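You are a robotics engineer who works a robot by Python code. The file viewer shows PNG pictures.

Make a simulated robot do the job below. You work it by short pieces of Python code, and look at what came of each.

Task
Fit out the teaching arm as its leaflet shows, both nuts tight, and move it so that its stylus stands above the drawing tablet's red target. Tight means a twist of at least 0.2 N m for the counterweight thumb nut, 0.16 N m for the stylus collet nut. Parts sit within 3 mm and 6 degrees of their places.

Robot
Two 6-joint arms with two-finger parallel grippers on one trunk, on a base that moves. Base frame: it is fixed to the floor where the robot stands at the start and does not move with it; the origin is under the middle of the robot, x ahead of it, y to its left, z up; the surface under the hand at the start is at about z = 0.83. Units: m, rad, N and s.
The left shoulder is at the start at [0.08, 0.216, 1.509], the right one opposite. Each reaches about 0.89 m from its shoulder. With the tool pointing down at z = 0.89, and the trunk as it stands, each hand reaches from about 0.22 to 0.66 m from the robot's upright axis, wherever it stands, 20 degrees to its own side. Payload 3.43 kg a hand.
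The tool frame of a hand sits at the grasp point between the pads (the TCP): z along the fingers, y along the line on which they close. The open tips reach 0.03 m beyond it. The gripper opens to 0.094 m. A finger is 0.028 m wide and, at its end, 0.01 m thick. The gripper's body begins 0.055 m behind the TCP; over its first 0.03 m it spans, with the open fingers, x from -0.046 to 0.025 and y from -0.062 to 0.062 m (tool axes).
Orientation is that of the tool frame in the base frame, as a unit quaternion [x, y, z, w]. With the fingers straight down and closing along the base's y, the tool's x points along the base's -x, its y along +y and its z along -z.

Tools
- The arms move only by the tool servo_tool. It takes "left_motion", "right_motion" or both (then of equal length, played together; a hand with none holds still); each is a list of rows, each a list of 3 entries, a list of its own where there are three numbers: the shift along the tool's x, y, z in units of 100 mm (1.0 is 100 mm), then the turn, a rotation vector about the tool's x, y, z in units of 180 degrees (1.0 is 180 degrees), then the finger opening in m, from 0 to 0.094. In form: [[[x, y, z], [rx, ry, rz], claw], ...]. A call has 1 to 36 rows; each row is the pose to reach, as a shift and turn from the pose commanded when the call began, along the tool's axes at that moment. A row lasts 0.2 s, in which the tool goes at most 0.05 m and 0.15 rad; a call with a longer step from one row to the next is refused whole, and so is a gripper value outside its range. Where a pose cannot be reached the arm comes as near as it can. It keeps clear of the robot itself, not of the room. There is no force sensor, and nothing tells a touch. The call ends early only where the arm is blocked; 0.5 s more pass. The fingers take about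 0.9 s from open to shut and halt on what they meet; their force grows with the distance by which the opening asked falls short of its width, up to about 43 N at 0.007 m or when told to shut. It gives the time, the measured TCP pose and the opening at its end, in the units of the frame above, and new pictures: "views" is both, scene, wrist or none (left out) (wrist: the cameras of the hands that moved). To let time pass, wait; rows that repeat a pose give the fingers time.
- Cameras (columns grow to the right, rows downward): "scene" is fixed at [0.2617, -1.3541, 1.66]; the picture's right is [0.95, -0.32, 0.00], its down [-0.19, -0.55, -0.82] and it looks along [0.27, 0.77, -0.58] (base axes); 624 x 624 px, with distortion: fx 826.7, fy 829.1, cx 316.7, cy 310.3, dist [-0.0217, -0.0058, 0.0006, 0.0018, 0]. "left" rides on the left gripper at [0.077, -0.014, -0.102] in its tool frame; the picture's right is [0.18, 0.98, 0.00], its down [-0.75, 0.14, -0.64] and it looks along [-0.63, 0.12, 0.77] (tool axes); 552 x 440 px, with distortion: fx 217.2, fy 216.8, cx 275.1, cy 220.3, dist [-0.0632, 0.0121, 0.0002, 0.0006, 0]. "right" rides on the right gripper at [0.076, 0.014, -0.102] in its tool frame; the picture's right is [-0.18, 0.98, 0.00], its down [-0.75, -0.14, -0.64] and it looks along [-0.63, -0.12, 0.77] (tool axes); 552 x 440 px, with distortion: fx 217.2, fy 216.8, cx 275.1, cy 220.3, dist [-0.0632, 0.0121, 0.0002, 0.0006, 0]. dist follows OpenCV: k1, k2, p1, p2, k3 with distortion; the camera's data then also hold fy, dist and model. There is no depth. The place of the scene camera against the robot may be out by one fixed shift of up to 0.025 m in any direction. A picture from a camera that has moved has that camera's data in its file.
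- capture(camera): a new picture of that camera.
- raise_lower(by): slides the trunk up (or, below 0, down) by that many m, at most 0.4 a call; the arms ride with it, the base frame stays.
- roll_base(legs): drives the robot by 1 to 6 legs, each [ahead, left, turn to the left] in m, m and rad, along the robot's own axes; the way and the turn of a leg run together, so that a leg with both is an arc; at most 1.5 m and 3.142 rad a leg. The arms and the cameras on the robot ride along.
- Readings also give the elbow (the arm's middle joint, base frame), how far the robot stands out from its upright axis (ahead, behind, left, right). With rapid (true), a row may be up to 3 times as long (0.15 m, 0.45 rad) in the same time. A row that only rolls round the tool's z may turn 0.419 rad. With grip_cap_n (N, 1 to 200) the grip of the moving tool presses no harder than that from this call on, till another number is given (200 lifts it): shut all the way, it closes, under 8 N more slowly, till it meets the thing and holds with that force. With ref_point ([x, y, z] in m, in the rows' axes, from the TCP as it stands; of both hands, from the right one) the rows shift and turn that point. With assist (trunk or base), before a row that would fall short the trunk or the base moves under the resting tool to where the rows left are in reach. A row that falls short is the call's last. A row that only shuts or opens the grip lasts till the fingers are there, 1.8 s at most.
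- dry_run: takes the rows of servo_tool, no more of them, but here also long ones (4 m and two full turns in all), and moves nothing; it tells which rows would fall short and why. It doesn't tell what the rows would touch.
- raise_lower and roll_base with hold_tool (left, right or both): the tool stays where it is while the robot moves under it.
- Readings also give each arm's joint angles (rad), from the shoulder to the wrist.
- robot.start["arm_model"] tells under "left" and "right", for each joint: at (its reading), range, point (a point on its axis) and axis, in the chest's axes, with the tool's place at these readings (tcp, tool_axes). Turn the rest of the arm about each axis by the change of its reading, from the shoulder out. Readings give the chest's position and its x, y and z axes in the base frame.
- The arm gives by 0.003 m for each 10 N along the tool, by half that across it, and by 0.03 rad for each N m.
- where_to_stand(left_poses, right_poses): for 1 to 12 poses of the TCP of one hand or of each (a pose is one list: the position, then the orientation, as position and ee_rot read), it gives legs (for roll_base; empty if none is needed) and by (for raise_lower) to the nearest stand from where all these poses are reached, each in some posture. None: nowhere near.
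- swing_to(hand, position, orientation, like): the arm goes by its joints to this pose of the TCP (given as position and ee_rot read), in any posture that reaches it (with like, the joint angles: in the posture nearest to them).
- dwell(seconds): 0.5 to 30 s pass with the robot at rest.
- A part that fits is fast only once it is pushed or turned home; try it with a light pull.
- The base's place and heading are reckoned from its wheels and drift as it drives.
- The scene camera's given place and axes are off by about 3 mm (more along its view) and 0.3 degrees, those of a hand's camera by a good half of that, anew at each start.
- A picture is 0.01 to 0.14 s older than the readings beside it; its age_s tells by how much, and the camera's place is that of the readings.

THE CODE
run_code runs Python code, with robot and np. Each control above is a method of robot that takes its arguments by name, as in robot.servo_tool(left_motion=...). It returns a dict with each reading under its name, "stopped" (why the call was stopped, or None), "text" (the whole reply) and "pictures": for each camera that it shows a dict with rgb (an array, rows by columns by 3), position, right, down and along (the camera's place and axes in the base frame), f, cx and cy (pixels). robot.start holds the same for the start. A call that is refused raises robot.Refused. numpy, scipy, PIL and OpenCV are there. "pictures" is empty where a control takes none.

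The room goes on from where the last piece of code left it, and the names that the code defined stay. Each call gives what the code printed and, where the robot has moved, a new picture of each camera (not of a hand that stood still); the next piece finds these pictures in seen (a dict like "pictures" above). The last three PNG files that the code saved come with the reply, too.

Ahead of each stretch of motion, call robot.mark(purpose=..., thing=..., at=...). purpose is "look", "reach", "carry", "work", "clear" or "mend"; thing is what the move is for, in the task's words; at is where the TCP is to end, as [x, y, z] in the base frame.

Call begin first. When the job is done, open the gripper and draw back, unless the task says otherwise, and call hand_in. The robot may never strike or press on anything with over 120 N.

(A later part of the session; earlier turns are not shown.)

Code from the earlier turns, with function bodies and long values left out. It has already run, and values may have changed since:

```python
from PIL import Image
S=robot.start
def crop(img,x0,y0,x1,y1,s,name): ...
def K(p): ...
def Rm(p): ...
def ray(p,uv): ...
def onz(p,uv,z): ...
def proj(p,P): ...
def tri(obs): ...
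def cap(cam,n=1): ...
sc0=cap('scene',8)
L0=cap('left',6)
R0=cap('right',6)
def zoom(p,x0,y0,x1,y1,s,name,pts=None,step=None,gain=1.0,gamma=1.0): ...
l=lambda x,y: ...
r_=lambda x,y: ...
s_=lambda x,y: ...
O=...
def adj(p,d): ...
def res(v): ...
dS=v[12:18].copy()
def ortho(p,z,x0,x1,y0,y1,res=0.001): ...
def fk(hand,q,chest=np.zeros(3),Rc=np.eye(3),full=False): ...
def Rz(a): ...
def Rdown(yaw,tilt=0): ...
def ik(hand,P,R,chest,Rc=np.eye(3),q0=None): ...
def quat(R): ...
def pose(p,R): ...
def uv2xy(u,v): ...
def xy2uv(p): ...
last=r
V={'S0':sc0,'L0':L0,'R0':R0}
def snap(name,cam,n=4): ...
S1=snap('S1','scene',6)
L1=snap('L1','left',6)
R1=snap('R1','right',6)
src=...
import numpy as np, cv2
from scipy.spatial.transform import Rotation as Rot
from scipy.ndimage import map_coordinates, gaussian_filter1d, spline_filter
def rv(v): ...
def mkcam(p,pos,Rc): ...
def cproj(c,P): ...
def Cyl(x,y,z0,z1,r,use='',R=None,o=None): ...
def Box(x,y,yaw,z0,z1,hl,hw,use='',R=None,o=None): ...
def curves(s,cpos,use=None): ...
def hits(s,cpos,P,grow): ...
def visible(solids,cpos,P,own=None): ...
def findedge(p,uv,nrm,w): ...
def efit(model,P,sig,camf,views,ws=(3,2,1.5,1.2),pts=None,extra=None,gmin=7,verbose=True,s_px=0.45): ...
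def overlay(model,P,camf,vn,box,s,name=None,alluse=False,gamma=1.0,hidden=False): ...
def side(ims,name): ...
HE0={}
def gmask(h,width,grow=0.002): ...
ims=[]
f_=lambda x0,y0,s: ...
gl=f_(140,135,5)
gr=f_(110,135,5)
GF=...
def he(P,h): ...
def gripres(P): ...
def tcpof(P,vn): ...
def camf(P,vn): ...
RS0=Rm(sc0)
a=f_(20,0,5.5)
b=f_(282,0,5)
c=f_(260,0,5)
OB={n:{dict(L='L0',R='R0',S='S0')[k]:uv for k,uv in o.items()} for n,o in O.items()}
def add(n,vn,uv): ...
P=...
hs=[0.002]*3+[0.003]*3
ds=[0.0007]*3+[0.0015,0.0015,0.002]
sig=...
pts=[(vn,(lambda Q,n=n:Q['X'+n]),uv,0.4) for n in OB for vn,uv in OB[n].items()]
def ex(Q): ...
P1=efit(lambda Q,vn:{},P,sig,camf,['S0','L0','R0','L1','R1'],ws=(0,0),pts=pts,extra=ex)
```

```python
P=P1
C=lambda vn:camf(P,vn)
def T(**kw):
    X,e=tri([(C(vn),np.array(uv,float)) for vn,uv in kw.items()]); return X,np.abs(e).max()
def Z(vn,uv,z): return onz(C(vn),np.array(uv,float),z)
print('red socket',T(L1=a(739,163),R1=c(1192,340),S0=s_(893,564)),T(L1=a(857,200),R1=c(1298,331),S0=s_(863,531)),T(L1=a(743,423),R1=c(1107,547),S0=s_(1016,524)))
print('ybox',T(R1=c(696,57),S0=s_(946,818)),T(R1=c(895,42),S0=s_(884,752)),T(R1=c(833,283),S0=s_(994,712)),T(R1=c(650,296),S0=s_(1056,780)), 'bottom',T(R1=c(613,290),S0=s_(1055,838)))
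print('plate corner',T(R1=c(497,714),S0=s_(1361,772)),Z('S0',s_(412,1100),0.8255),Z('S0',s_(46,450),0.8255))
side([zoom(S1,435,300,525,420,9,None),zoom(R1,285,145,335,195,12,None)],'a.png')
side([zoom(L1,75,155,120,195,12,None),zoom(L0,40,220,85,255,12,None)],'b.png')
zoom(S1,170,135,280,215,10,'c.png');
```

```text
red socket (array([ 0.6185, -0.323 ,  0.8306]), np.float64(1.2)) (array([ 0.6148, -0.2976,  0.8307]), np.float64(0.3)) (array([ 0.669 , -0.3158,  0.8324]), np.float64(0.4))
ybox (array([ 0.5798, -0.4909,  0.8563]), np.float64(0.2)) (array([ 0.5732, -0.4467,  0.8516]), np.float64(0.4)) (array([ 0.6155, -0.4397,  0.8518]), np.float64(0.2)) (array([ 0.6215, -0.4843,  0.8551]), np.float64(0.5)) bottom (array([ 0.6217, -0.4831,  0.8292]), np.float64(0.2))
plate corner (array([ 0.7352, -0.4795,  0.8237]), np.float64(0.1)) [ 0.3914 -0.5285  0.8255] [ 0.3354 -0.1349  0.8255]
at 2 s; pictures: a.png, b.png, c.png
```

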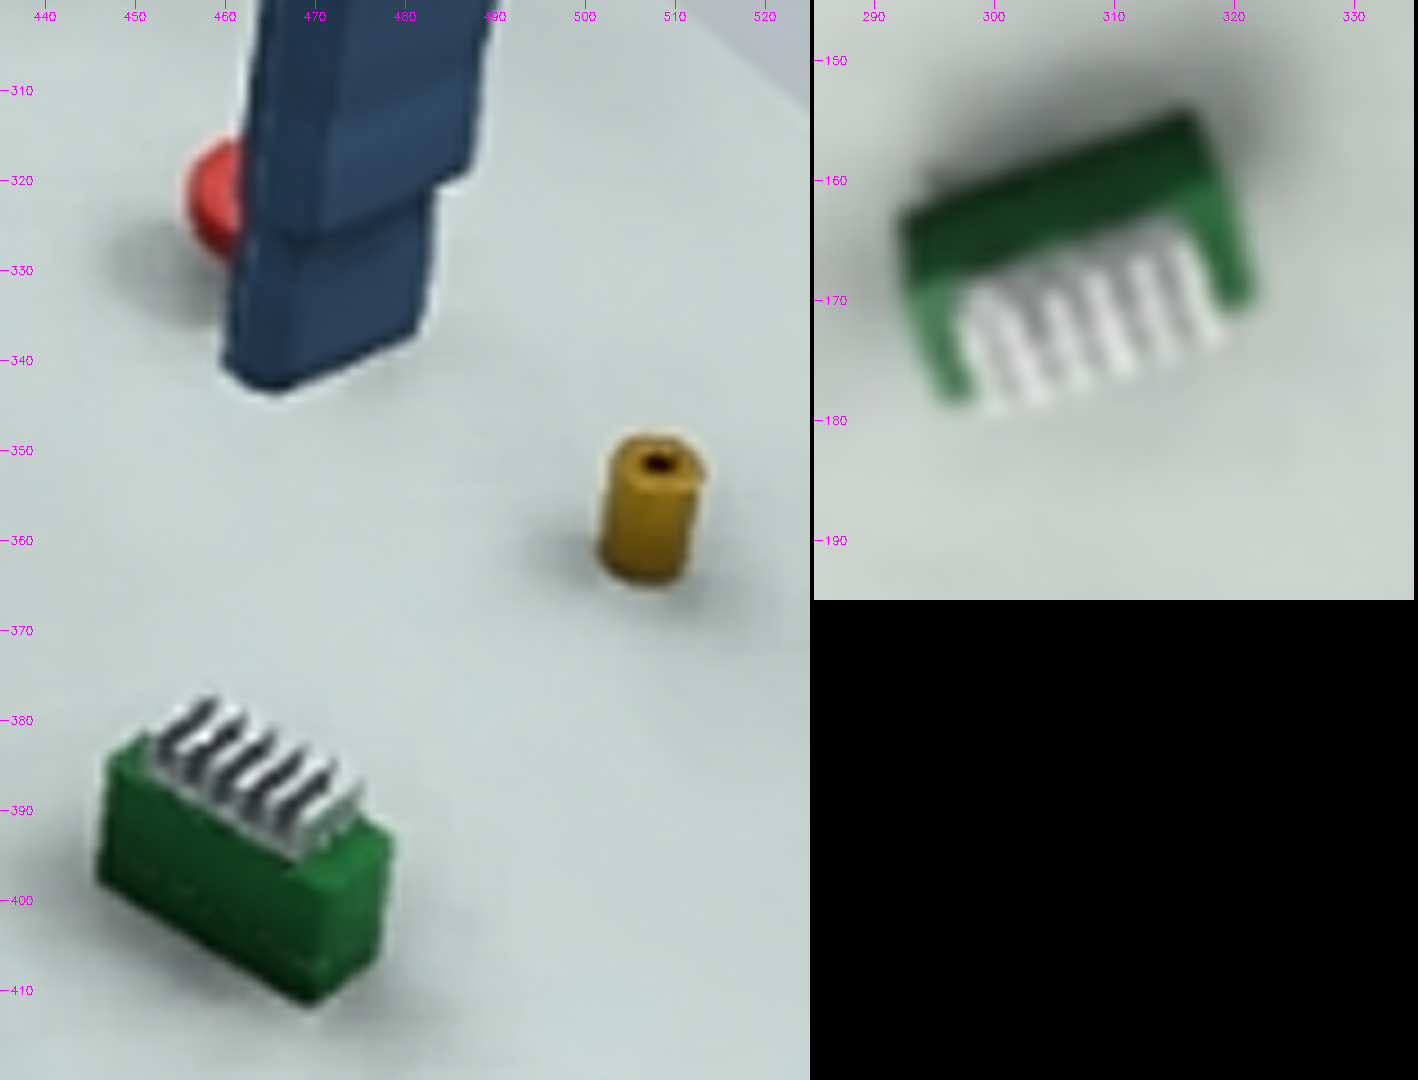

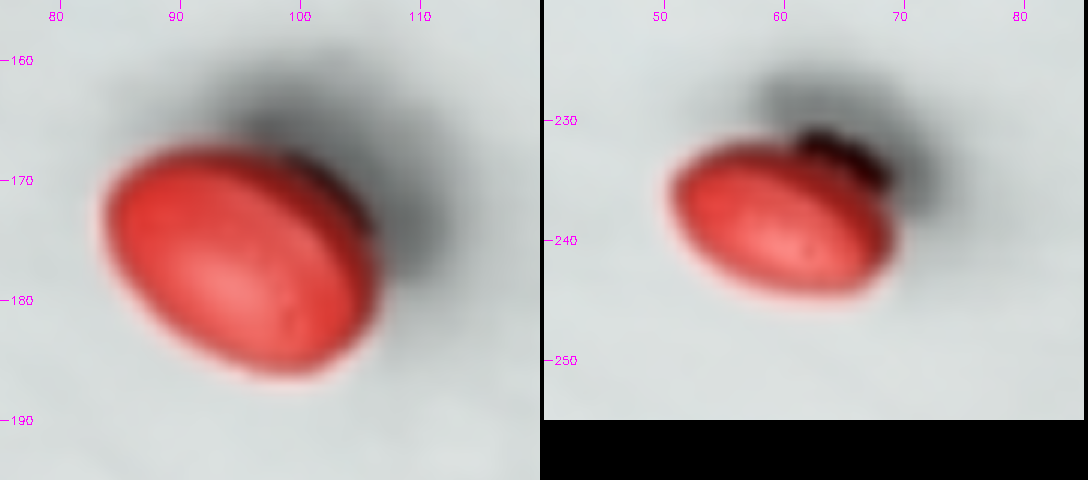

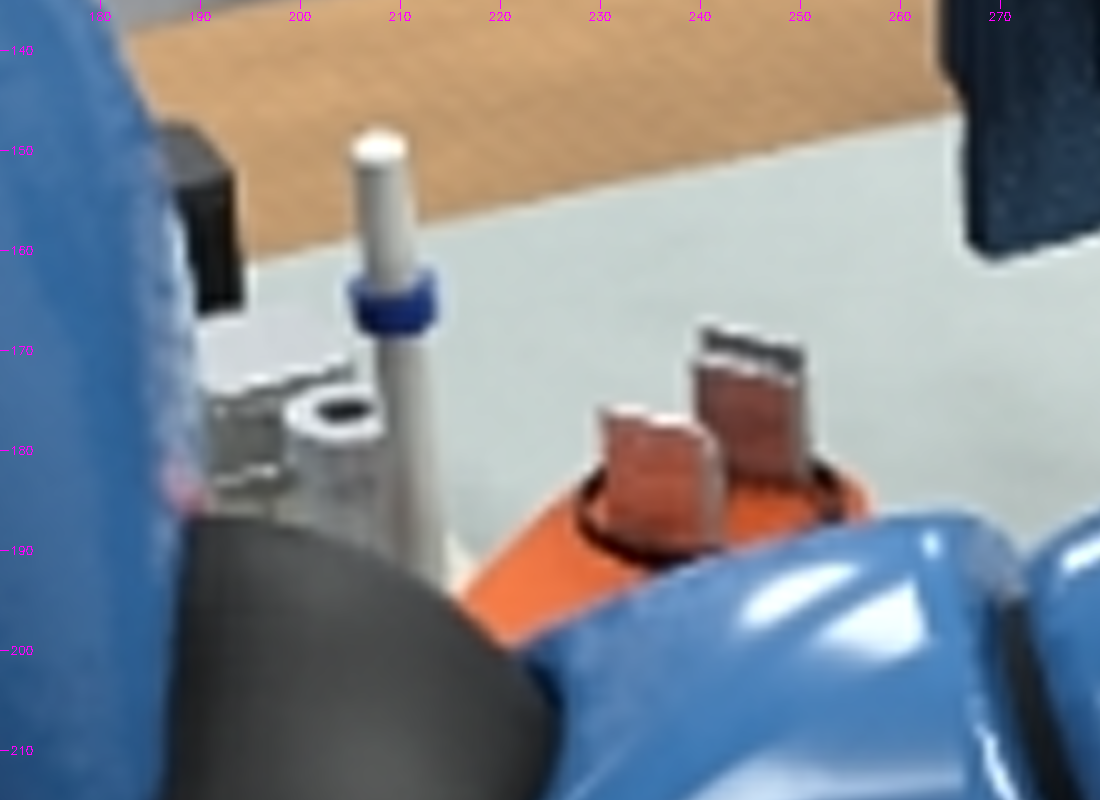

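```python
zt=0.8172
g=f_(435,300,9)
gb=[Z('S1',g(97,879),zt),Z('S1',g(310,1008),zt),Z('S1',g(381,958),zt)]
print('green',gb,np.linalg.norm(gb[0]-gb[1]),np.linalg.norm(gb[1]-gb[2]))
print('green top',T(S1=g(330,878),R1=(292.8,168.8)),T(S1=g(108,757),R1=(318.5,160.0)))
print('cap',T(L1=(94.8,177),L0=(59.8,238),S0=(280+937/5-.4,270+263/5-.4)))
s8_=f_(70,160,8); l55=f_(250,0,5.5)
print('discL',T(L0=l55(1024,406),S0=s8_(591,279)))
print('blue',T(L0=l55(245,372),S0=s8_(848,540)),Z('L0',l55(245,372),zt),Z('S0',s8_(856,637),zt), [Z('L0',l55(*q),zt+0.024) for q in((306,445),(171,591))])
print('red',[Z('S0',s8_(*q),zt) for q in((579,998),(666,993))],[Z('S0',s8_(*q),zt+.024) for q in((567,897),(664,893),(655,795))])
print('stylus top',T(L1=b(1235,905),S1=(208,149.7)),'collar',T(L0=l55(515,965),S1=(209.3,163.5)),'foot',T(L0=l55(441,836),L1=b(899,736)))
print('collet top',T(L0=l55(641,900),S1=(204.3,176)))
print('nut top',Z('S0',s8_(332,370),zt+0.028),'bottom front',Z('S0',s8_(338,512),zt))
print('wcover',Z('S0',s8_(228,745),zt+0.055),Z('S0',s8_(228,1010),zt))
print('bcover',Z('S0',(280+406/5-.4,270+965/5-.4),zt+0.06),Z('S0',(280+400/5-.4,270+1227/5-.4),zt))
print('camera',T(L0=l55(40,118),S0=s8_(728,670)),T(L0=l55(176,171),S0=s8_(722,604)),Z('S0',s8_(617,780),zt),Z('S0',s8_(745,769),zt))
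```

```text
green [array([ 0.7607, -0.5449,  0.8172]), array([ 0.7793, -0.585 ,  0.8172]), array([ 0.796 , -0.5781,  0.8172])] 0.0441676849865715 0.01807123314056874
green top (array([ 0.7791, -0.5834,  0.8432]), np.float64(1.0)) (array([ 0.76  , -0.5445,  0.8435]), np.float64(0.2))
cap (array([ 0.8682, -0.4033,  0.8324]), np.float64(0.4))
discL (array([0.4396, 0.2381, 0.8286]), np.float64(0.2))
blue (array([0.4716, 0.049 , 0.8448]), np.float64(0.8)) [0.4721 0.0514 0.8172] [0.4718 0.0498 0.8172] [array([0.4825, 0.0668, 0.8412]), array([0.5197, 0.042 , 0.8412])]
red [array([ 0.381 , -0.0871,  0.8172]), array([ 0.4   , -0.0917,  0.8172])] [array([ 0.3821, -0.0824,  0.8412]), array([ 0.403 , -0.0881,  0.8412]), array([ 0.4083, -0.046 ,  0.8412])]
stylus top (array([0.5627, 0.1232, 0.962 ]), np.float64(0.0)) collar (array([0.5626, 0.1255, 0.931 ]), np.float64(0.7)) foot (array([0.5668, 0.1277, 0.8475]), np.float64(0.4))
collet top (array([0.5599, 0.1715, 0.8835]), np.float64(0.0))
nut top [0.3654 0.1785 0.8452] bottom front [0.3598 0.1558 0.8172]
wcover [ 0.3162 -0.0436  0.8722] [ 0.3051 -0.0653  0.8172]
bcover [ 0.568  -0.6802  0.8772] [ 0.5557 -0.7115  0.8172]
camera (array([ 0.4341, -0.0022,  0.8446]), np.float64(0.5)) (array([0.438 , 0.0267, 0.8459]), np.float64(0.3)) [0.405  0.0032 0.8172] [ 0.4347 -0.0021  0.8172]
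at 2 s; pictures: none, as the robot has not moved
```

```python
def pl(P,u,v):
    x,y,a_=P['pl']; return x+u*np.cos(a_)-v*np.sin(a_),y+u*np.sin(a_)+v*np.cos(a_)
def topl(P,X):
    x,y,a_=P['pl']; return (Rz(-a_)[:2,:2]@(np.array(X[:2])-[x,y]))
P.update(pl=np.array([0.649,-0.3562,np.radians(7.95)]),zt=0.8172,zs=0.8305,zy=0.8535,zw=0.8354,zp=0.8252)
P['sock']=np.array([0.0502,-0.0497,0.0258,0.0122])
P['yb']=np.r_[topl(P,P['Xypin']),0.0215]
w1,w3=topl(P,P['Xw1']),topl(P,P['Xw3']); P['wh']=np.r_[(w1+w3)/2,np.abs(w1-w3)/2]
P['tg']=np.r_[topl(P,P['Xtgt']),0.0095,0.0065]
c1,c3=topl(P,[0.7352,-0.4795]),topl(P,[0.3354,-0.1349]); P['pe']=np.r_[(c1+c3)/2,np.abs(c1-c3)/2]
P['drv']=np.array([0.022,0.009,0.026,0.0148,0.0075,0.033])
P['green']=np.array([0.7783,-0.5615,np.radians(-65.5)]); P['blue']=np.array([0.4956,0.0455,np.radians(-33.7)]); P['red']=np.array([0.3945,-0.0675,np.radians(80)])
P['disc']=np.array([0.018,0.010,0.003]); P['discR']=P['Xdisc'][:2].copy(); P['discL']=np.array([0.4396,0.2381])
P['coup']=np.array([0.007,0.020,0.0027]); P['coupA']=P['Xcoup'][:2].copy(); P['coupB']=P['XcoupB'][:2].copy()
P['tn']=np.array([0.011,0.004,0.012,0.0025]); P['tnut']=P['Xtnut'][:2].copy()
P['capd']=np.array([0.016,0.011,0.016,0.008]); P['cap']=np.array([0.8682,-0.4033])
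P['wcov']=np.array([0.3135,-0.0425,0.0255,0.055]); P['bcov']=np.array([0.565,-0.688,0.0255,0.065]); P['nut']=np.array([0.3645,0.174,0.018,0.028])
P['camb']=np.array([0.4215,0.0143,np.radians(-7),0.015,0.0147,0.028])
ALL={'green','blue','red','discR','discL','coupA','coupB','tnut','cap','wcov','bcov','nut','camb'}
def driver(S_,n,x,y,yaw,z,P,use=True,R=None,o=None):
    hl,hw,h,fl,fw,fh=P['drv']
    S_[n]=Box(x,y,yaw,z,z+h,hl,hw,'tbs' if use else '',R,o); S_[n+'f']=dict(Box(x,y,yaw,z+h,z+fh,fl,fw,'',R,o),halo=0.0015)
def static(P,S_):
    a_=P['pl'][2]; vr,vb,hl,hw=P['sock']
    for n,v_ in(('sr',vr),('sg',0),('sb',vb)): S_[n]=Box(*pl(P,0,v_),a_,P['zp'],P['zs'],hl,hw,'t')
    S_['yb']=Box(*pl(P,*P['yb'][:2]),a_,P['zp'],P['zy'],P['yb'][2],P['yb'][2],'ts')
    S_['wh']=dict(Box(*pl(P,*P['wh'][:2]),a_,P['zw']-0.0001,P['zw'],*P['wh'][2:],'t'),m=20)
    S_['tg']=dict(Cyl(*pl(P,*P['tg'][:2]),P['zw']-0.0001,P['zw'],P['tg'][2],'t'),n=24)
    S_['pe']=dict(Box(*pl(P,*P['pe'][:2]),a_,P['zt'],P['zp'],*P['pe'][2:],''),m=20,w=0.4)
def loose(P,S_,here):
    z=P['zt']
    for n in('green','blue','red'):
        if n in here: driver(S_,n,*P[n],z,P)
    for n in('discR','discL'):
        if n in here: r,h,rh=P['disc']; S_[n]=Cyl(*P[n],z,z+h,r,'tb'); S_[n+'h']=dict(Cyl(*P[n],z+h-1e-4,z+h,rh,'t'),n=12)
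    for n in('coupA','coupB'):
        if n in here: r,h,rh=P['coup']; S_[n]=dict(Cyl(*P[n],z,z+h,r,'tbs'),n=20,m=5); S_[n+'h']=dict(Cyl(*P[n],z+h-1e-4,z+h,rh,'t'),n=8,w=0.6)
    if 'tnut' in here: r,h0,h,rh=P['tn']; S_['tnut']=dict(Cyl(*P['tnut'],z+h0,z+h,r,'tb'),n=28); S_['tnuth']=dict(Cyl(*P['tnut'],z+h-1e-4,z+h,rh,'t'),n=8,w=0.6)
    if 'cap' in here: r,h0,h,rs=P['capd']; S_['cap']=Cyl(*P['cap'],z+h0,z+h,r,'tb'); S_['caps']=dict(Cyl(*P['cap'],z,z+h0,rs,'b'),n=20,w=0.5)
    for n in('wcov','bcov','nut'):
        if n in here: S_[n]=Cyl(*P[n][:2],z,z+P[n][3],P[n][2],'tbs')
    if 'camb' in here: q=P['camb']; S_['camb']=Box(*q[:3],z,z+q[5],q[3],q[4],'ts')
P['arm']=np.array([0.6231,-0.1677,0.1804,0.1607,0.9083,0.9303])  # shoulder x,y, L1, L2, top of upper arm, top of forearm
ARM0=(np.arctan2(0.011+0.1677,0.5985-0.6231),np.arctan2(-0.104-0.011,0.4862-0.5985))
def armpts(P,an):
    sx,sy,l1,l2=P['arm'][:4]; s=np.array([sx,sy]); d1=np.array([np.cos(an[0]),np.sin(an[0])]); d2=np.array([np.cos(an[1]),np.sin(an[1])])
    return s,s+l1*d1,s+l1*d1+l2*d2,d1,d2
def armocc(P,S_,an):
    s,e,t,d1,d2=armpts(P,an); z1,z2=P['arm'][4:6]; l1,l2=P['arm'][2:4]
    for n,so in dict(a1=Box(*(s+e)/2,an[0],z1-0.024,z1,l1/2,0.028),a2=Box(*(e+t)/2,an[1],z1,z2,l2/2,0.022),a3=Box(*(s-0.05*d1),an[0],z1-0.018,z1,0.052,0.022),a4=Cyl(*s,P['zp'],z1,0.033),a5=Cyl(*s,P['zp'],P['zp']+0.014,0.043),a6=Cyl(*e,z1-0.024,z2,0.028),a7=Cyl(*t,z1,z2,0.022)).items(): S_[n]=dict(so,halo=0.003)
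def model(P,vn):
    S_={}; static(P,S_); loose(P,S_,V[vn]['here']); armocc(P,S_,V[vn]['arm']); return S_
for vn in('S0','L0','R0','L1','R1','S1'): V[vn]['here']=set(ALL); V[vn]['arm']=ARM0
m=np.zeros((624,624),np.uint8); cv2.fillPoly(m,[np.array([[0,0],[260,0],[262,210],[252,300],[226,300],[206,260],[195,205],[150,202],[135,180],[0,200]],np.int32)],1); V['S0']['mask']=m>0
sigM=dict(pl=[0.003,0.003,0.01],zt=0.003,zs=0.003,zy=0.003,zw=0.003,sock=0.002,yb=0.003,wh=0.003,tg=0.002,drv=[0.002]*3+[1e-5]*3,green=[0.003,0.003,0.1],blue=[0.003,0.003,0.1],red=[0.003,0.003,0.1],disc=0.002,discR=0.003,discL=0.003,coup=0.002,coupA=0.003,coupB=0.003,tn=0.002,tnut=0.003,capd=0.002,cap=0.003,wcov=0.005,bcov=0.005,nut=0.005,camb=[0.003,0.003,0.1,0.002,0.002,0.002])
P2=efit(model,P,{k:sigM[k] for k in sigM},camf,['S0','L0','R0','L1','R1'],ws=(3,2,1.5))
overlay(model,P2,camf,'S0',(70,180,530,530),3.4,'a.png');overlay(model,P2,camf,'R1',(260,0,552,240),5,'b.png');overlay(model,P2,camf,'L0',(0,0,470,250),3.4,'c.png');
```

```text
{'S0': (1008, 0.15), 'L0': (469, 0.18), 'R0': (364, 0.13), 'L1': (294, 0.14), 'R1': (401, 0.2)}
  pl [ 0.6489 -0.3563  0.1392] +- [0.05 0.08 0.85]
  zt 0.8158 +- [0.1]
  zs 0.8311 +- [0.06]
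  zy 0.8522 +- [0.16]
  zw 0.8355 +- [0.12]
  sock [ 0.0501 -0.0499  0.0256  0.013 ] +- [0.13 0.11 0.04 0.05]
  yb [-0.066  -0.0999  0.0215] +- [0.12 0.14 0.05]
  wh [-0.1802  0.0007  0.0554  0.0856] +- [0.09 0.19 0.07 0.08]
  tg [-0.1464 -0.0137  0.0091  0.0065] +- [0.16 0.22 0.11 2.  ]
  drv [0.0226 0.0094 0.0265 0.0148 0.0075 0.033 ] +- [0.07 0.14 0.19 0.01 0.01 0.01]
  green [ 0.7791 -0.5595 -1.1538] +- [ 0.17  0.14 10.64]
  blue [ 0.4963  0.0471 -0.5843] +- [0.12 0.15 7.46]
  red [ 0.394  -0.064   1.4549] +- [0.18 0.46 9.81]
  disc [0.0186 0.0113 0.003 ] +- [0.05 0.18 0.1 ]
  discR [ 0.6764 -0.6013] +- [0.09 0.1 ]
  discL [0.44   0.2389] +- [0.09 0.14]
  coup [0.0077 0.021  0.0031] +- [0.05 0.15 0.17]
  coupA [ 0.476  -0.0748] +- [0.07 0.1 ]
  coupB [ 0.8902 -0.4986] +- [0.11 0.1 ]
  tn [0.0125 0.0054 0.013  0.003 ] +- [0.09 0.25 0.17 0.27]
  tnut [ 0.7894 -0.304 ] +- [0.12 0.11]
  capd [0.0175 0.0125 0.0196 0.0088] +- [0.09 0.24 0.17 0.37]
  cap [ 0.8683 -0.4031] +- [0.13 0.11]
  wcov [ 0.3156 -0.0395  0.0287  0.0544] +- [0.16 0.6  0.15 0.39]
  bcov [ 0.5659 -0.6846  0.0286  0.0669] +- [0.07 0.1  0.06 0.18]
  nut [0.3651 0.1748 0.0187 0.031 ] +- [0.13 0.33 0.12 0.27]
  camb [ 0.4217  0.014  -0.1308  0.015   0.0146  0.0306] +- [0.12 0.11 9.13 0.12 0.11 0.25]
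at 2 s; pictures: a.png, b.png, c.png
```

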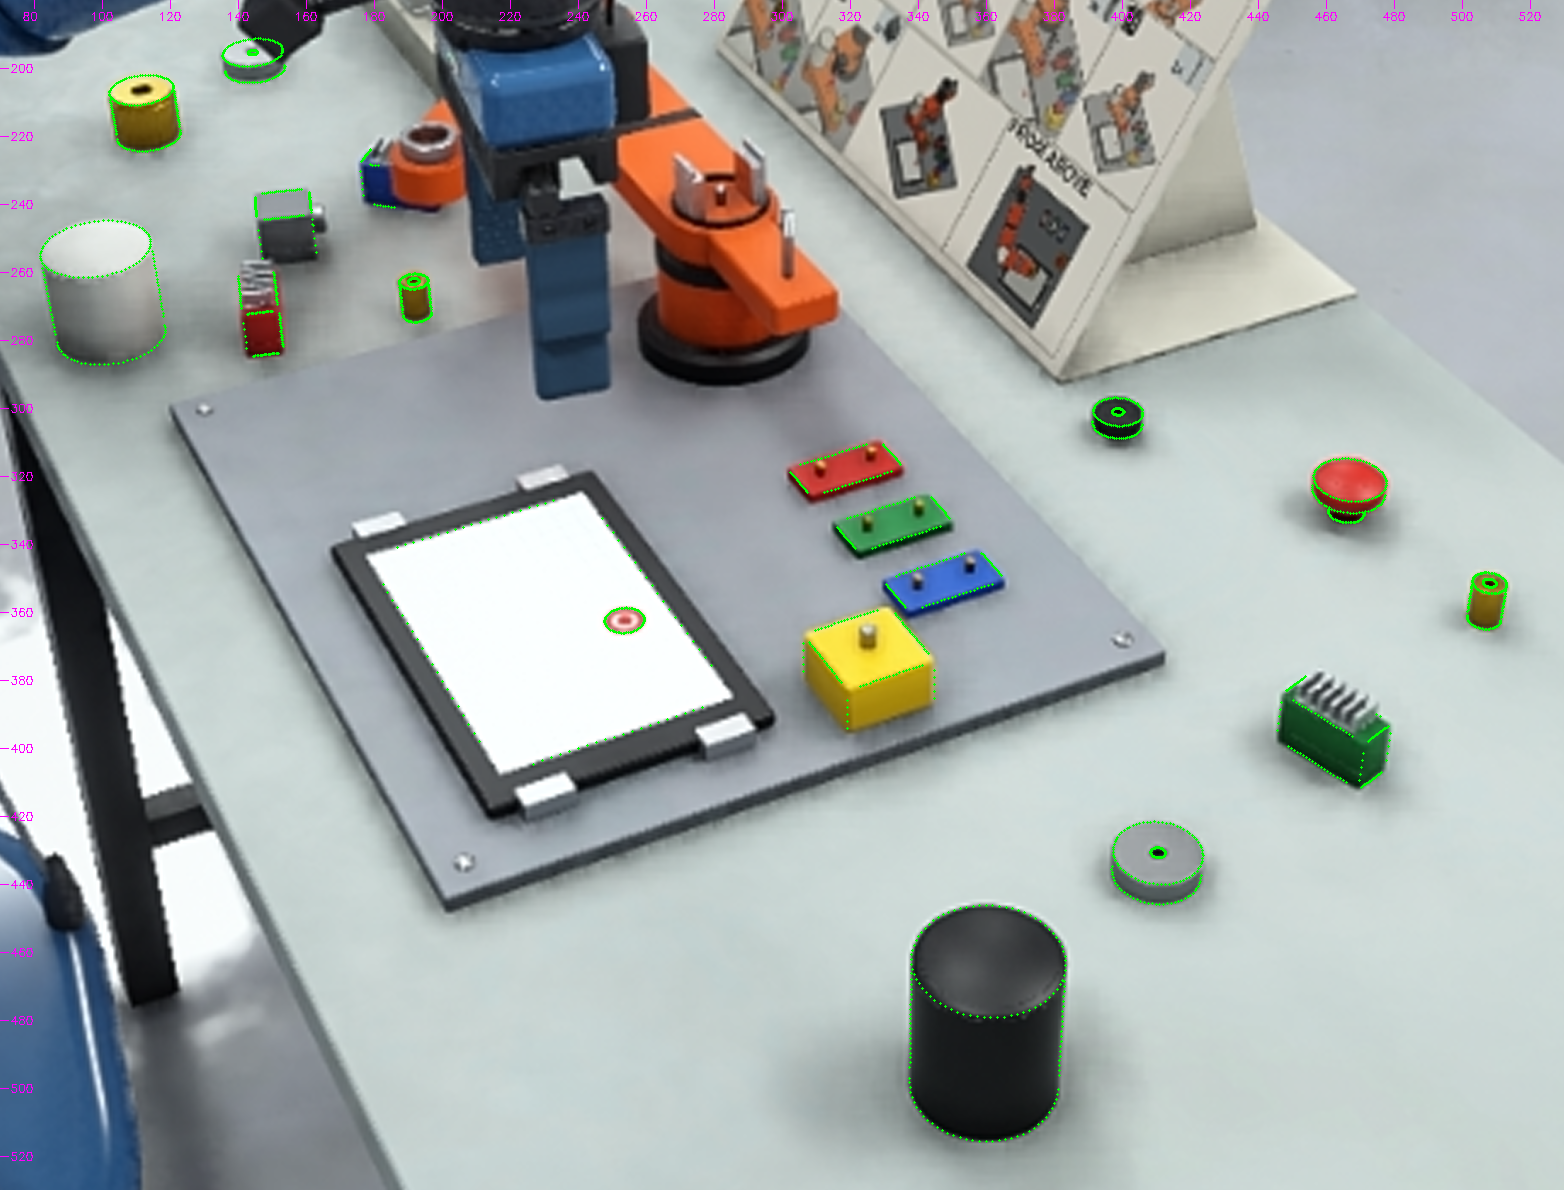

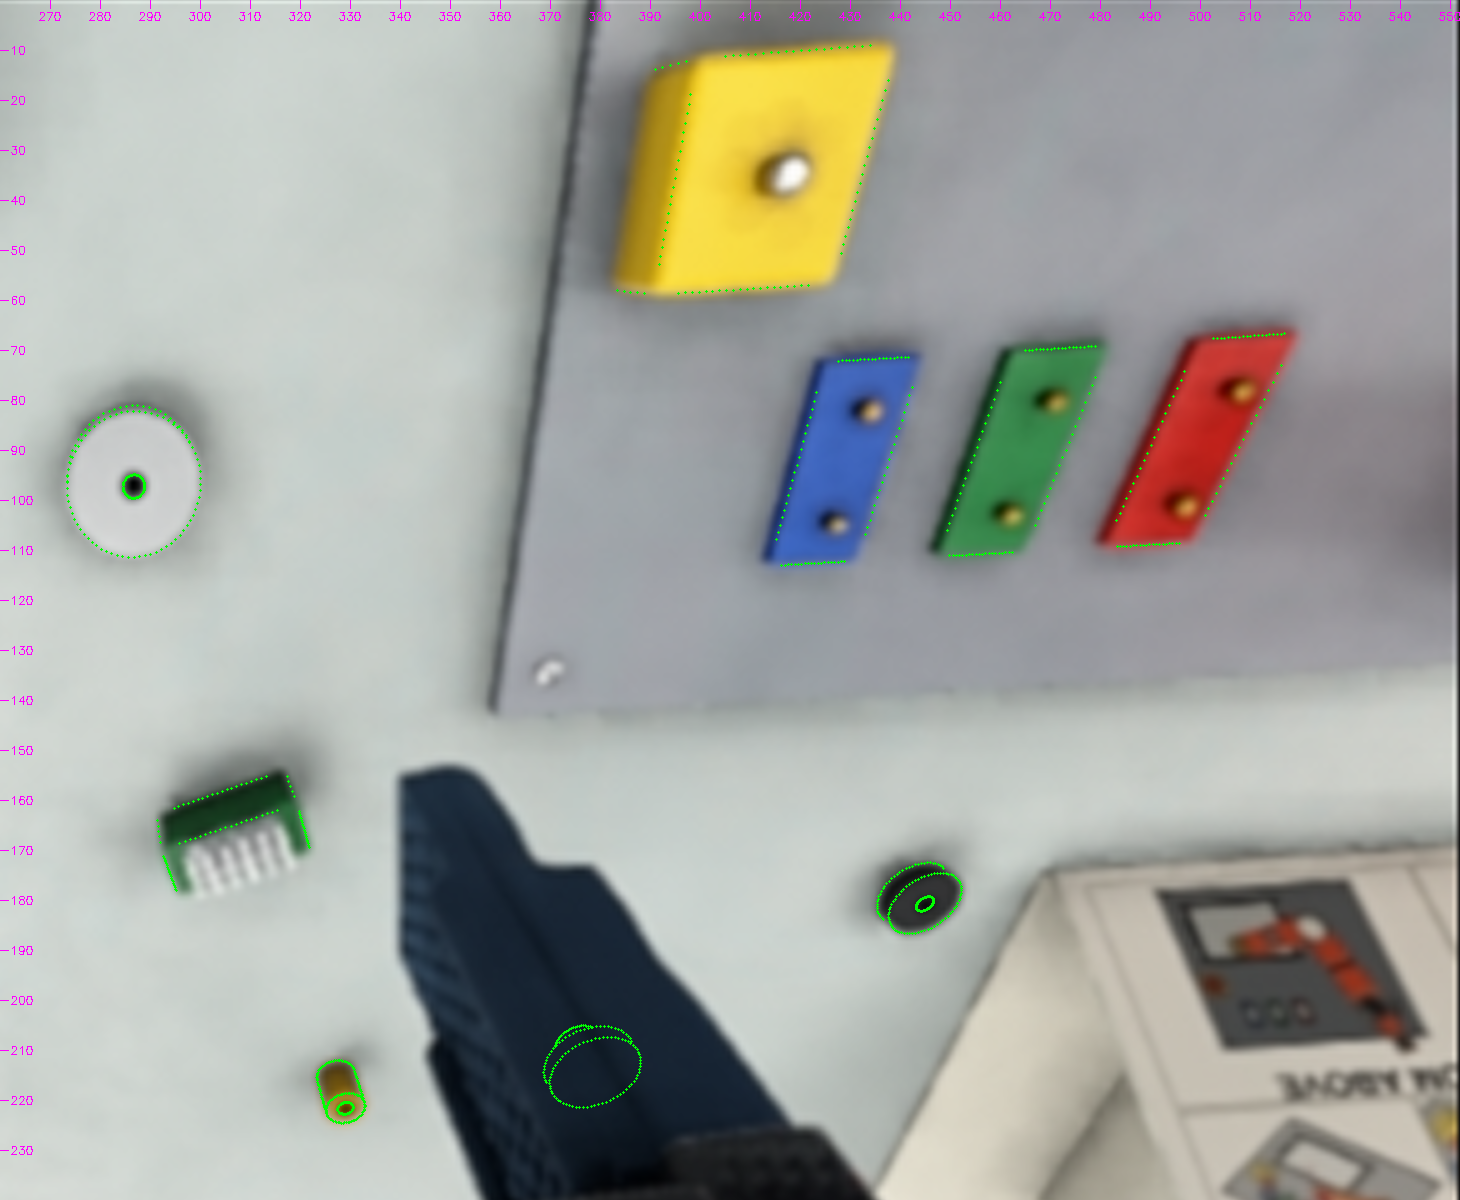

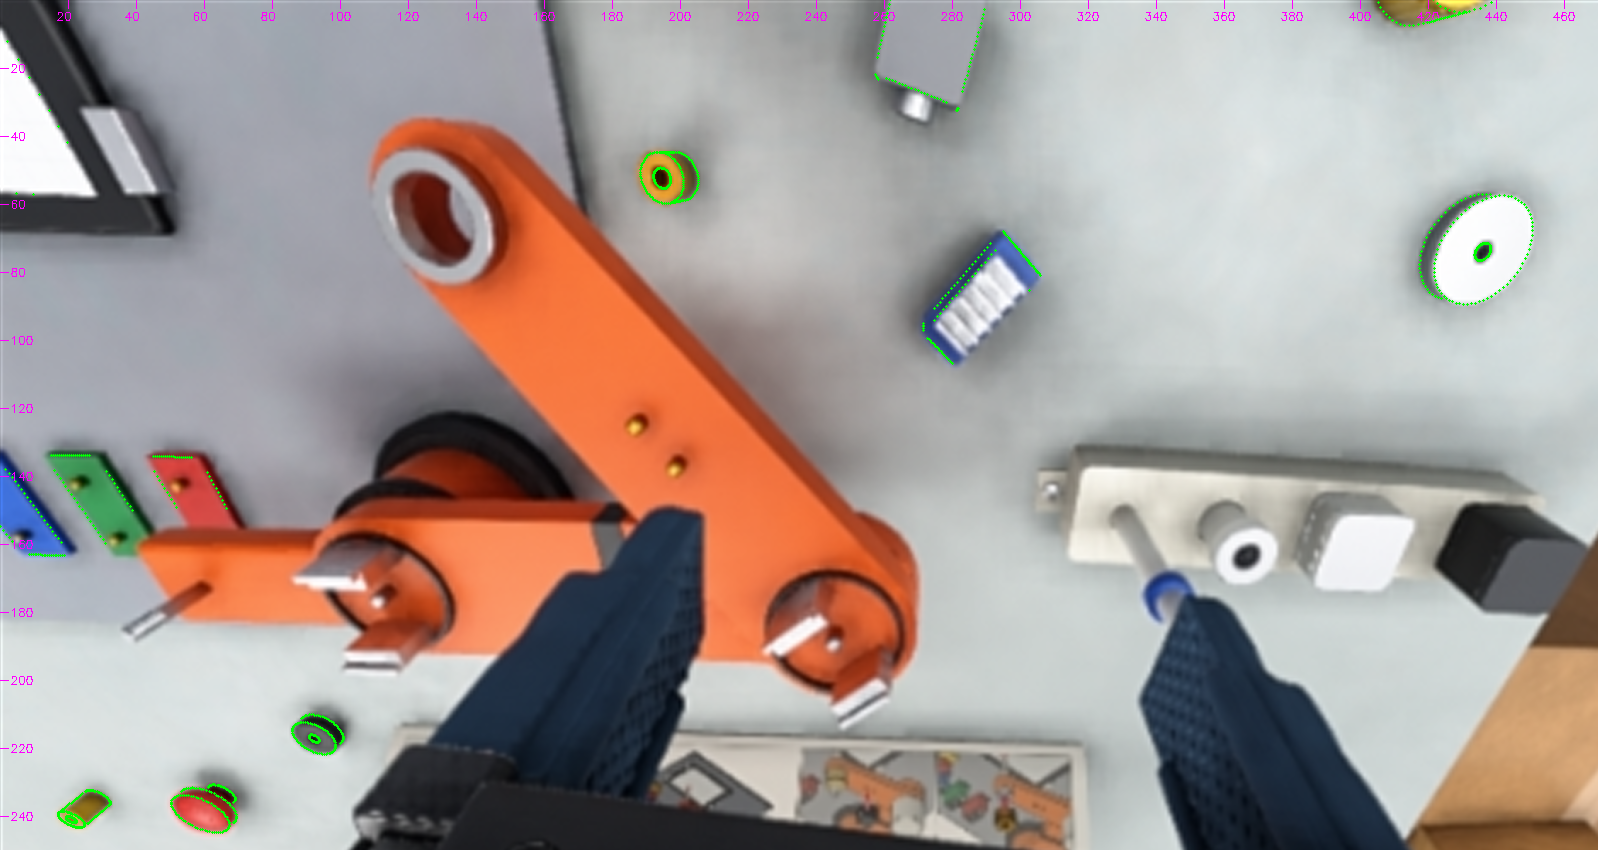

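```python
P=P2
src2=r'''
def sdist(s,X):
    q=(X-s['o'])@s['R']; dz=np.abs(q[:,2]-(s['z0']+s['z1'])/2)-(s['z1']-s['z0'])/2
    d=np.c_[np.hypot(q[:,0],q[:,1])-s['r'],dz] if s['k']=='cyl' else np.c_[np.abs(q[:,0])-s['hl'],np.abs(q[:,1])-s['hw'],dz]
    return np.linalg.norm(np.maximum(d,0),axis=1)+np.minimum(d.max(1),0)
def boxpts(x0,x1,y0,y1,z0,z1,st=0.005):
    g=[np.linspace(a,b,max(2,int(abs(b-a)/st)+1)) for a,b in((x0,x1),(y0,y1),(z0,z1))]
    X=np.stack(np.meshgrid(*g,indexing='ij'),-1); m=np.ones(X.shape[:3],bool); m[1:-1,1:-1,1:-1]=False
    return X[m]
def handpts(h,w):
    o={}
    o['finger']=np.vstack([boxpts(-hx,hx,sg*w/2,sg*(w/2+t),z0,z1,0.004) for sg in(-1,1) for hx,t,z0,z1 in((0.014,0.010,0.008,0.03),(0.016,0.018,-0.055,0.008))])
    yb=max(0.05,w/2+0.016); cy=-0.014 if h=='left' else 0.014
    o['body']=np.vstack([boxpts(-0.046,0.025,-yb,yb,-0.085,-0.053,0.007),boxpts(-0.052,0.04,-0.05,0.05,-0.25,-0.085,0.012)])
    o['cam']=boxpts(0.04,0.112,cy-0.025,cy+0.025,-0.15,-0.083,0.012)
    return o
def obstacles():
    S_={}; static(P,S_); loose(P,S_,HERE); armocc(P,S_,ARM)
    s,e,t,d1,d2=armpts(P,ARM); z1,z2=P['arm'][4:6]
    S_['stud']=Cyl(*(s-0.0785*d1),z1,0.9445,0.003); S_['ring']=Cyl(*t,z2,0.9395,0.016)
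    for n,c,z,an in(('clipS',s,z1,ARM[0]),('clipE',e,z2,ARM[1]+np.pi/2)):
        for sg in(-1,1): S_[n+str(sg)]=Box(*(c+sg*0.018*np.array([-np.sin(an),np.cos(an)])),an,z,z+0.031,0.011,0.003)
    S_['table']=Box(*uv2xy(0.6,-0.3),np.radians(8),0.78,P['zt'],0.356,0.62)
    S_['tablet']=Box(*pl(P,*P['wh'][:2]),P['pl'][2],P['zp'],P['zw']+0.003,0.069,0.11)
    S_['rack']=Box(0.555,0.205,np.radians(8),P['zt'],0.8475,0.024,0.105)
    S_['leaflet']=LEAF
    S_.update(EXTRA); return S_
def armq(h,p,R,chest):
    q,e=ik(h,p,R,chest,RC,QL[h]); return q,e
def clear(h,poses,chest=None,skip=(),held=None,show=4,doik=True):
    ob={n:s for n,s in obstacles().items() if not any(n.startswith(k) for k in skip)}; best={}; worst=0
    for i,(p,R,w) in enumerate(poses):
        parts={k:X@R.T+p for k,X in handpts(h,w).items()}
        if held is not None: parts['held']=held@R.T+p
        if doik:
            ch=CHEST if chest is None else chest[i]
            q,e=armq(h,p,R,ch); worst=max(worst,e); J=fk(h,q,ch,RC,True)[2]
            if e>5e-4: print('  out of reach',h,i,p.round(3),round(e,4),q.round(2))
            parts['arm']=np.vstack([J[3]+(J[5]-J[3])*t for t in np.linspace(0,1,10)])
        for k,X in parts.items():
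            for n,s in ob.items():
                d=sdist(s,X).min()-(0.06 if k=='arm' else 0)
                if d<best.get((k,n),(9,))[0]: best[(k,n)]=(d,i)
    print(h,'clear(mm):',[(k,n,round(d*1000,1),i) for (k,n),(d,i) in sorted(best.items(),key=lambda a:a[1][0])[:show]])
def yawof(R): return np.degrees(np.arctan2(-R[0,1],R[1,1]))
def plan(h,wps,blend=0.04,start=None):
    """wps: (position, yaw deg, width, m per row[, tilt]); rounded corners, eased ends"""
    c=CMD[h] if start is None else start
    Kp=[np.r_[c['p'],c['yaw'],c['w'],c['tilt']]]+[np.r_[w[0],w[1],w[2],w[4] if len(w)>4 else 0] for w in wps]; sp=[w[3] for w in wps]
    D=[Kp[0]];Sp=[]
    def seg(a,b,s):
        for t in np.linspace(0,1,31)[1:]: D.append(a+(b-a)*t); Sp.append(s)
    for i in range(1,len(Kp)):
        if i==len(Kp)-1: seg(D[-1],Kp[i],sp[i-1]); break
        la,lb=np.linalg.norm((Kp[i]-Kp[i-1])[:3])+1e-9,np.linalg.norm((Kp[i+1]-Kp[i])[:3])+1e-9
        bl=blend[i-1] if np.ndim(blend) else blend
        A=Kp[i]+(Kp[i-1]-Kp[i])*min(bl/la,0.5); B=Kp[i]+(Kp[i+1]-Kp[i])*min(bl/lb,0.5)
        seg(D[-1],A,sp[i-1])
        for t in np.linspace(0,1,21)[1:]: D.append((1-t)**2*A+2*t*(1-t)*Kp[i]+t*t*B); Sp.append(1/((1-t)/sp[i-1]+t/sp[i]))
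    D=np.array(D); dd=np.diff(D,axis=0)
    cost=np.maximum(np.maximum(np.linalg.norm(dd[:,:3],axis=1)/np.array(Sp),np.hypot(dd[:,3],dd[:,5])/8.2),np.abs(dd[:,4])/0.02)+1e-9
    return D,np.r_[0,np.cumsum(cost)]
def sample(D,cs,n=None):
    T=cs[-1]; e=min(1.5,T/2)
    if n is None: n=max(1,int(np.ceil(T+e-1e-6)))
    e=min(1.5,n/3); t=np.arange(1,n+1.); vv=T/(n-e)
    s=np.where(t<e,vv*t*t/(2*e),np.where(t>n-e,T-vv*(n-t)**2/(2*e),vv*(t-e/2)))
    return np.stack([np.interp(s,cs,D[:,j]) for j in range(6)],1)
def nrows(cs):
    T=cs[-1]; n=1
    while T/(n-min(1.5,n/3))>1.0: n+=1
    return n
def torows(h,X):
    c=CMD[h]; R0_=Rdown(c['yaw'],c['tilt'])
    return [[[float(a) for a in R0_.T@(x[:3]-c['p'])*10],[float(a) for a in Rot.from_matrix(R0_.T@Rdown(x[3],x[5])).as_rotvec()/np.pi],float(np.clip(x[4],0,0.094))] for x in X]
LOG=[]
def note(r,quiet=False):
    global last,CHEST
    last=r; CHEST=np.array([CH0[0],CH0[1],r['chest position'][2]]); out=[]
    for h in('left','right'):
        QL[h]=r[h+'_joint angles']; c=CMD[h]; R=Rdown(c['yaw'],c['tilt'])
        dp=np.array(r[h+'_position'])-c['p']; dr=(Rot.from_quat(r[h+'_ee_rot'])*Rot.from_matrix(R).inv()).as_rotvec()
        LOG.append((h,r['time_s'],c['p'].copy(),c['yaw'],dp,dr,r[h+'_width'],np.array(QL[h])))
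        out.append('%s cmd %s yaw %.1f | meas-cmd mm %s mrad %s w %.4f'%(h[0].upper(),c['p'].round(4),c['yaw'],(dp*1000).round(1),(dr*1000).round(1),r[h+'_width']))
    if not quiet: print('t',r['time_s'],'stopped',r['stopped'],'trunk',r['trunk travel left (down, up)'][1]); print('\n'.join(out))
    if r['stopped']: print(r['text'])
def runX(Xs,quiet=False,**kw):
    n=max(len(X) for X in Xs.values())
    for i0 in range(0,n,36):
        r=robot.servo_tool(**{h+'_motion':torows(h,X[i0:i0+36]) for h,X in Xs.items()},**kw)
        for h,X in Xs.items():
            x=X[i0:i0+36][-1]; CMD[h].update(p=x[:3].copy(),yaw=x[3],w=x[4],tilt=x[5])
        note(r,quiet)
        if r['stopped']: break
    return r
def go(left=None,right=None,do=True,blend=0.04,skip=(),check=True,**kw):
    pl_={h:plan(h,w,blend[h] if isinstance(blend,dict) else blend) for h,w in(('left',left),('right',right)) if w}
    ns={h:nrows(cs) for h,(D,cs) in pl_.items()}; n=max(ns.values())
    Xs={h:sample(D,cs,n) for h,(D,cs) in pl_.items()}
    if check:
        for h,X in Xs.items(): clear(h,[(x[:3],Rdown(x[3],x[5]),max(x[4],HW[h])) for x in X],skip=skip,held=HELD[h])
        oth={h:(Xs[h][:,:3] if h in Xs else CMD[h]['p'][None]) for h in CMD}
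        print('rows',n,'hands apart',np.linalg.norm((oth['left']-oth['right'])[:,:2],axis=1).min().round(3))
    if not do:
        if n<=36:
            t=robot.dry_run(**{h+'_motion':torows(h,X) for h,X in Xs.items()}); print(t['text'])
        return Xs
    return runX(Xs,**kw)
def trunk(by,do=True,skip=(),**kw):
    for h in CMD:
        c=CMD[h]; hold=kw.get('hold_tool') in(h,'both'); ts=np.linspace(0,by,5)
        clear(h,[(c['p']+[0,0,0 if hold else t],Rdown(c['yaw'],c['tilt']),max(c['w'],HW[h])) for t in ts],[CHEST+[0,0,t] for t in ts],skip=skip,held=HELD[h])
    if not do: return
    r=robot.raise_lower(by=float(by),**kw)
    for h in CMD:
        if kw.get('hold_tool') not in(h,'both'): CMD[h]['p']=CMD[h]['p']+[0,0,by]
    note(r); return r
def view(name,h,n=4):
    p=snap(name,h,n); p['here']=set(HERE); p['arm']=tuple(ARM); p['placed']=set(PLACED)
    if h!='scene':
        c=CMD[h]; p['cmd']=dict(c); p['tcp']=(c['p'].copy(),Rdown(c['yaw'],c['tilt'])); p['width']=last[h+'_width']; p['mask']=gmask2(h,p['width']); p['read']=np.array(last[h+'_position']); p['readq']=last[h+'_ee_rot']
        P['d:'+name]=np.zeros(6)
    return p
def gmask2(h,width,grow=0.0012):
    c=mkcam(V['L0'],*he(P,h)); m=np.zeros((440,552),np.uint8)
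    for sg in(-1,1):
        for z0,z1,th,hx in((0.0,0.03,0.010,0.0132),(-0.06,0.008,0.018,0.0145)):
            C=np.array([[x,sg*y,z] for x in(-hx-grow,hx+grow) for y in(width/2-grow,width/2+th+grow) for z in(z0,z1+grow)])
            cv2.fillConvexPoly(m,cv2.convexHull(cproj(c,C).round().astype(np.int32)),1)
    poly=[[85,262],[100,228],[140,228],[425,260],[440,270],[552,440],[0,440]] if h=='left' else [[110,275],[122,267],[400,233],[440,232],[445,290],[530,440],[25,440]]
    cv2.fillPoly(m,[np.array(poly,np.int32)],1)
    return m>0
'''
exec(src2)
RC=Rz(np.radians(13.7)); CH0=np.array([0.1392,-0.3076,1.508]); CHEST=CH0.copy()
QL={h:last[h+'_joint angles'] for h in('left','right')}
CMD={h:dict(p=np.array(last[h+'_position']),yaw=13.65,w=0.094,tilt=0.) for h in('left','right')}
HERE=set(ALL); PLACED=set(); ARM=ARM0; HELD=dict(left=None,right=None); HW=dict(left=0,right=0)
lb=[Z('S0',(270+560/5,55+1185/5),0.817),Z('S0',(270+55/5,55+705/5),0.817)]
dv=(lb[1]-lb[0])/np.linalg.norm(lb[1]-lb[0]); cS=C('S0')
def onplane(c,uv,o,n): d=ray(c,uv); return c['position']+d*((o-c['position'])@n)/(d@n)
lt=onplane(cS,(270+985/5,55+417/5),lb[0],dv); print('leaflet',lb,lt)
up=(lt-lb[0])/np.linalg.norm(lt-lb[0]); nl=np.cross(dv,up); Wl=np.linalg.norm(lb[1]-lb[0]); Hl=np.linalg.norm(lt-lb[0]); print(Wl,Hl,nl)
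LEAF=Box(0,0,0,0,0.06,Wl/2,Hl/2,R=np.c_[dv,up,nl],o=(lb[0]+lb[1])/2+up*Hl/2)
EXTRA=dict(stylus=Cyl(0.564,0.125,0.84,0.962,0.009),collet=Cyl(0.56,0.1715,0.84,0.8835,0.013),wmot=Box(0.553,0.22,0.14,0.84,0.88,0.017,0.017),bmot=Box(0.546,0.275,0.14,0.84,0.895,0.017,0.017))
yb_=np.degrees(P['blue'][2])
go(left=[([*P['blue'][:2],1.038],yb_,0.05,0.04)],right=[([*P['cap'],1.064],8,0.065,0.04)],do=False);
```

```text
leaflet [array([ 0.7802, -0.253 ,  0.817 ]), array([0.7186, 0.1562, 0.817 ])] [ 0.9315 -0.2302  1.0771]
0.41375616414287514 0.3017830331220004 [ 0.8523  0.1284 -0.5071]
left clear(mm): [('finger', 'clipE-1', np.float64(56.6), 5), ('finger', 'clipE1', np.float64(64.5), 5), ('finger', 'stylus', np.float64(74.3), 8), ('finger', 'a2', np.float64(82.7), 6)]
right clear(mm): [('finger', 'leaflet', np.float64(122.4), 8), ('body', 'leaflet', np.float64(126.1), 8), ('finger', 'greenf', np.float64(185.5), 3), ('finger', 'bcov', np.float64(186.5), 0)]
rows 9 hands apart 0.472
every row is in reach
at 2 s; pictures: scene
```

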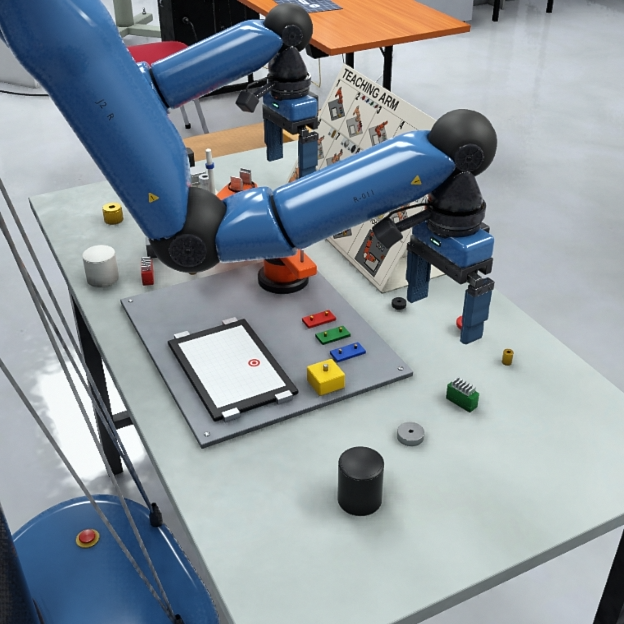

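```python
robot.mark(purpose='reach',thing='red stop cap and blue driver',at=[0.868,-0.403,0.852])
go(left=[([*P['blue'][:2],1.038],yb_,0.05,0.04)],right=[([*P['cap'],1.064],8,0.065,0.04)],check=False)
view('L2','left');view('R2','right')
trunk(-0.172,do=False)
```

```text
t 6.3 stopped None trunk 0.0
L cmd [0.4963 0.0471 1.038 ] yaw -33.5 | meas-cmd mm [-0.8  0.3  2.2] mrad [-3.3  3.1 -4.2] w 0.0503
R cmd [ 0.8683 -0.4031  1.064 ] yaw 8.0 | meas-cmd mm [ 1.1 -0.9 -1.3] mrad [ 0.1 -2.   4.6] w 0.0648
left clear(mm): [('finger', 'blue', np.float64(15.6), 4), ('finger', 'bluef', np.float64(17.5), 4), ('finger', 'table', np.float64(20.2), 4), ('body', 'a2', np.float64(21.8), 4)]
right clear(mm): [('finger', 'cap', np.float64(30.6), 4), ('finger', 'caps', np.float64(41.3), 4), ('finger', 'table', np.float64(46.2), 4), ('finger', 'coupB', np.float64(53.7), 4)]
at 6 s; pictures: scene, right, left
```

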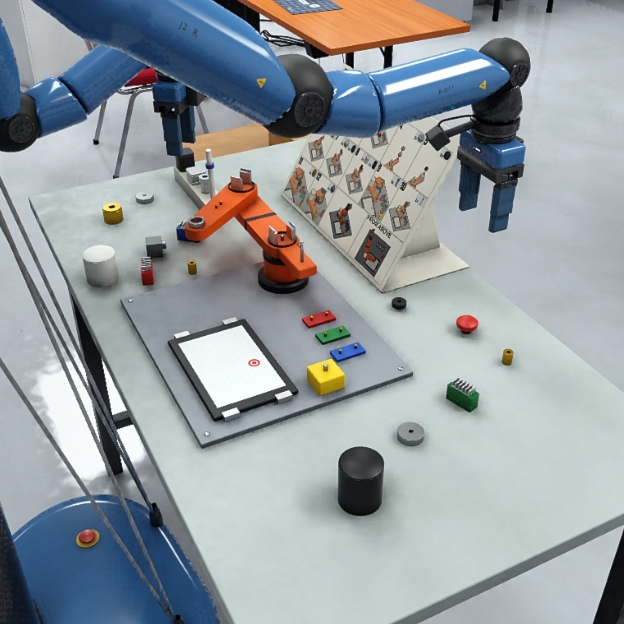

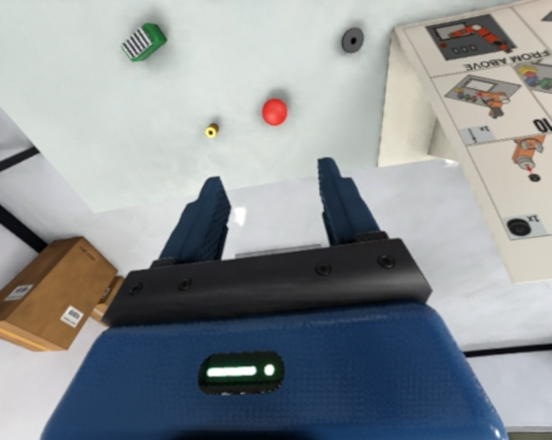

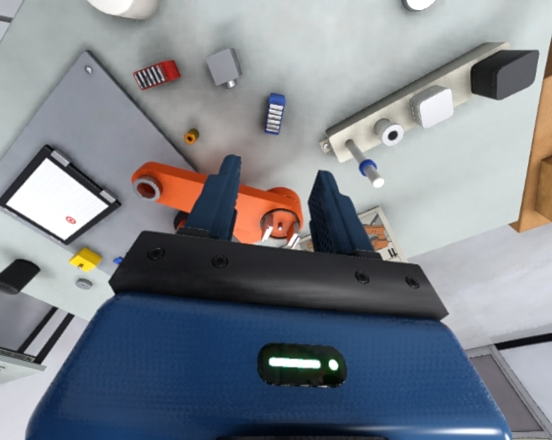

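```python
view('S2','scene',6); V['S2']['mask']=None
def leafview(vn,u0,u1,v0,v1,res,name=None,cam=None):
    c=cam or camf(P,vn); us=np.arange(u0,u1,res); vs=np.arange(v1,v0,-res); U,W_=np.meshgrid(us,vs)
    X=lb[1]-dv*U.reshape(-1,1)+up*W_.reshape(-1,1); uv=cproj(c,X).astype(np.float32)
    im=cv2.remap(V[vn]['rgb'],uv[:,0].reshape(U.shape),uv[:,1].reshape(U.shape),cv2.INTER_LANCZOS4)
    if name: Image.fromarray(im).save(name)
    return im
leafview('R2',0.22,0.42,0,0.30,0.00025,'a.png')
side([zoom(V['L2'],190,140,360,250,4.5,None,gamma=0.6),zoom(V['R2'],185,145,355,255,4.5,None,gamma=0.6)],'b.png')
zoom(V['S2'],165,135,335,300,8,'c.png');
```

```text
at 6 s; pictures: a.png, b.png, c.png
```

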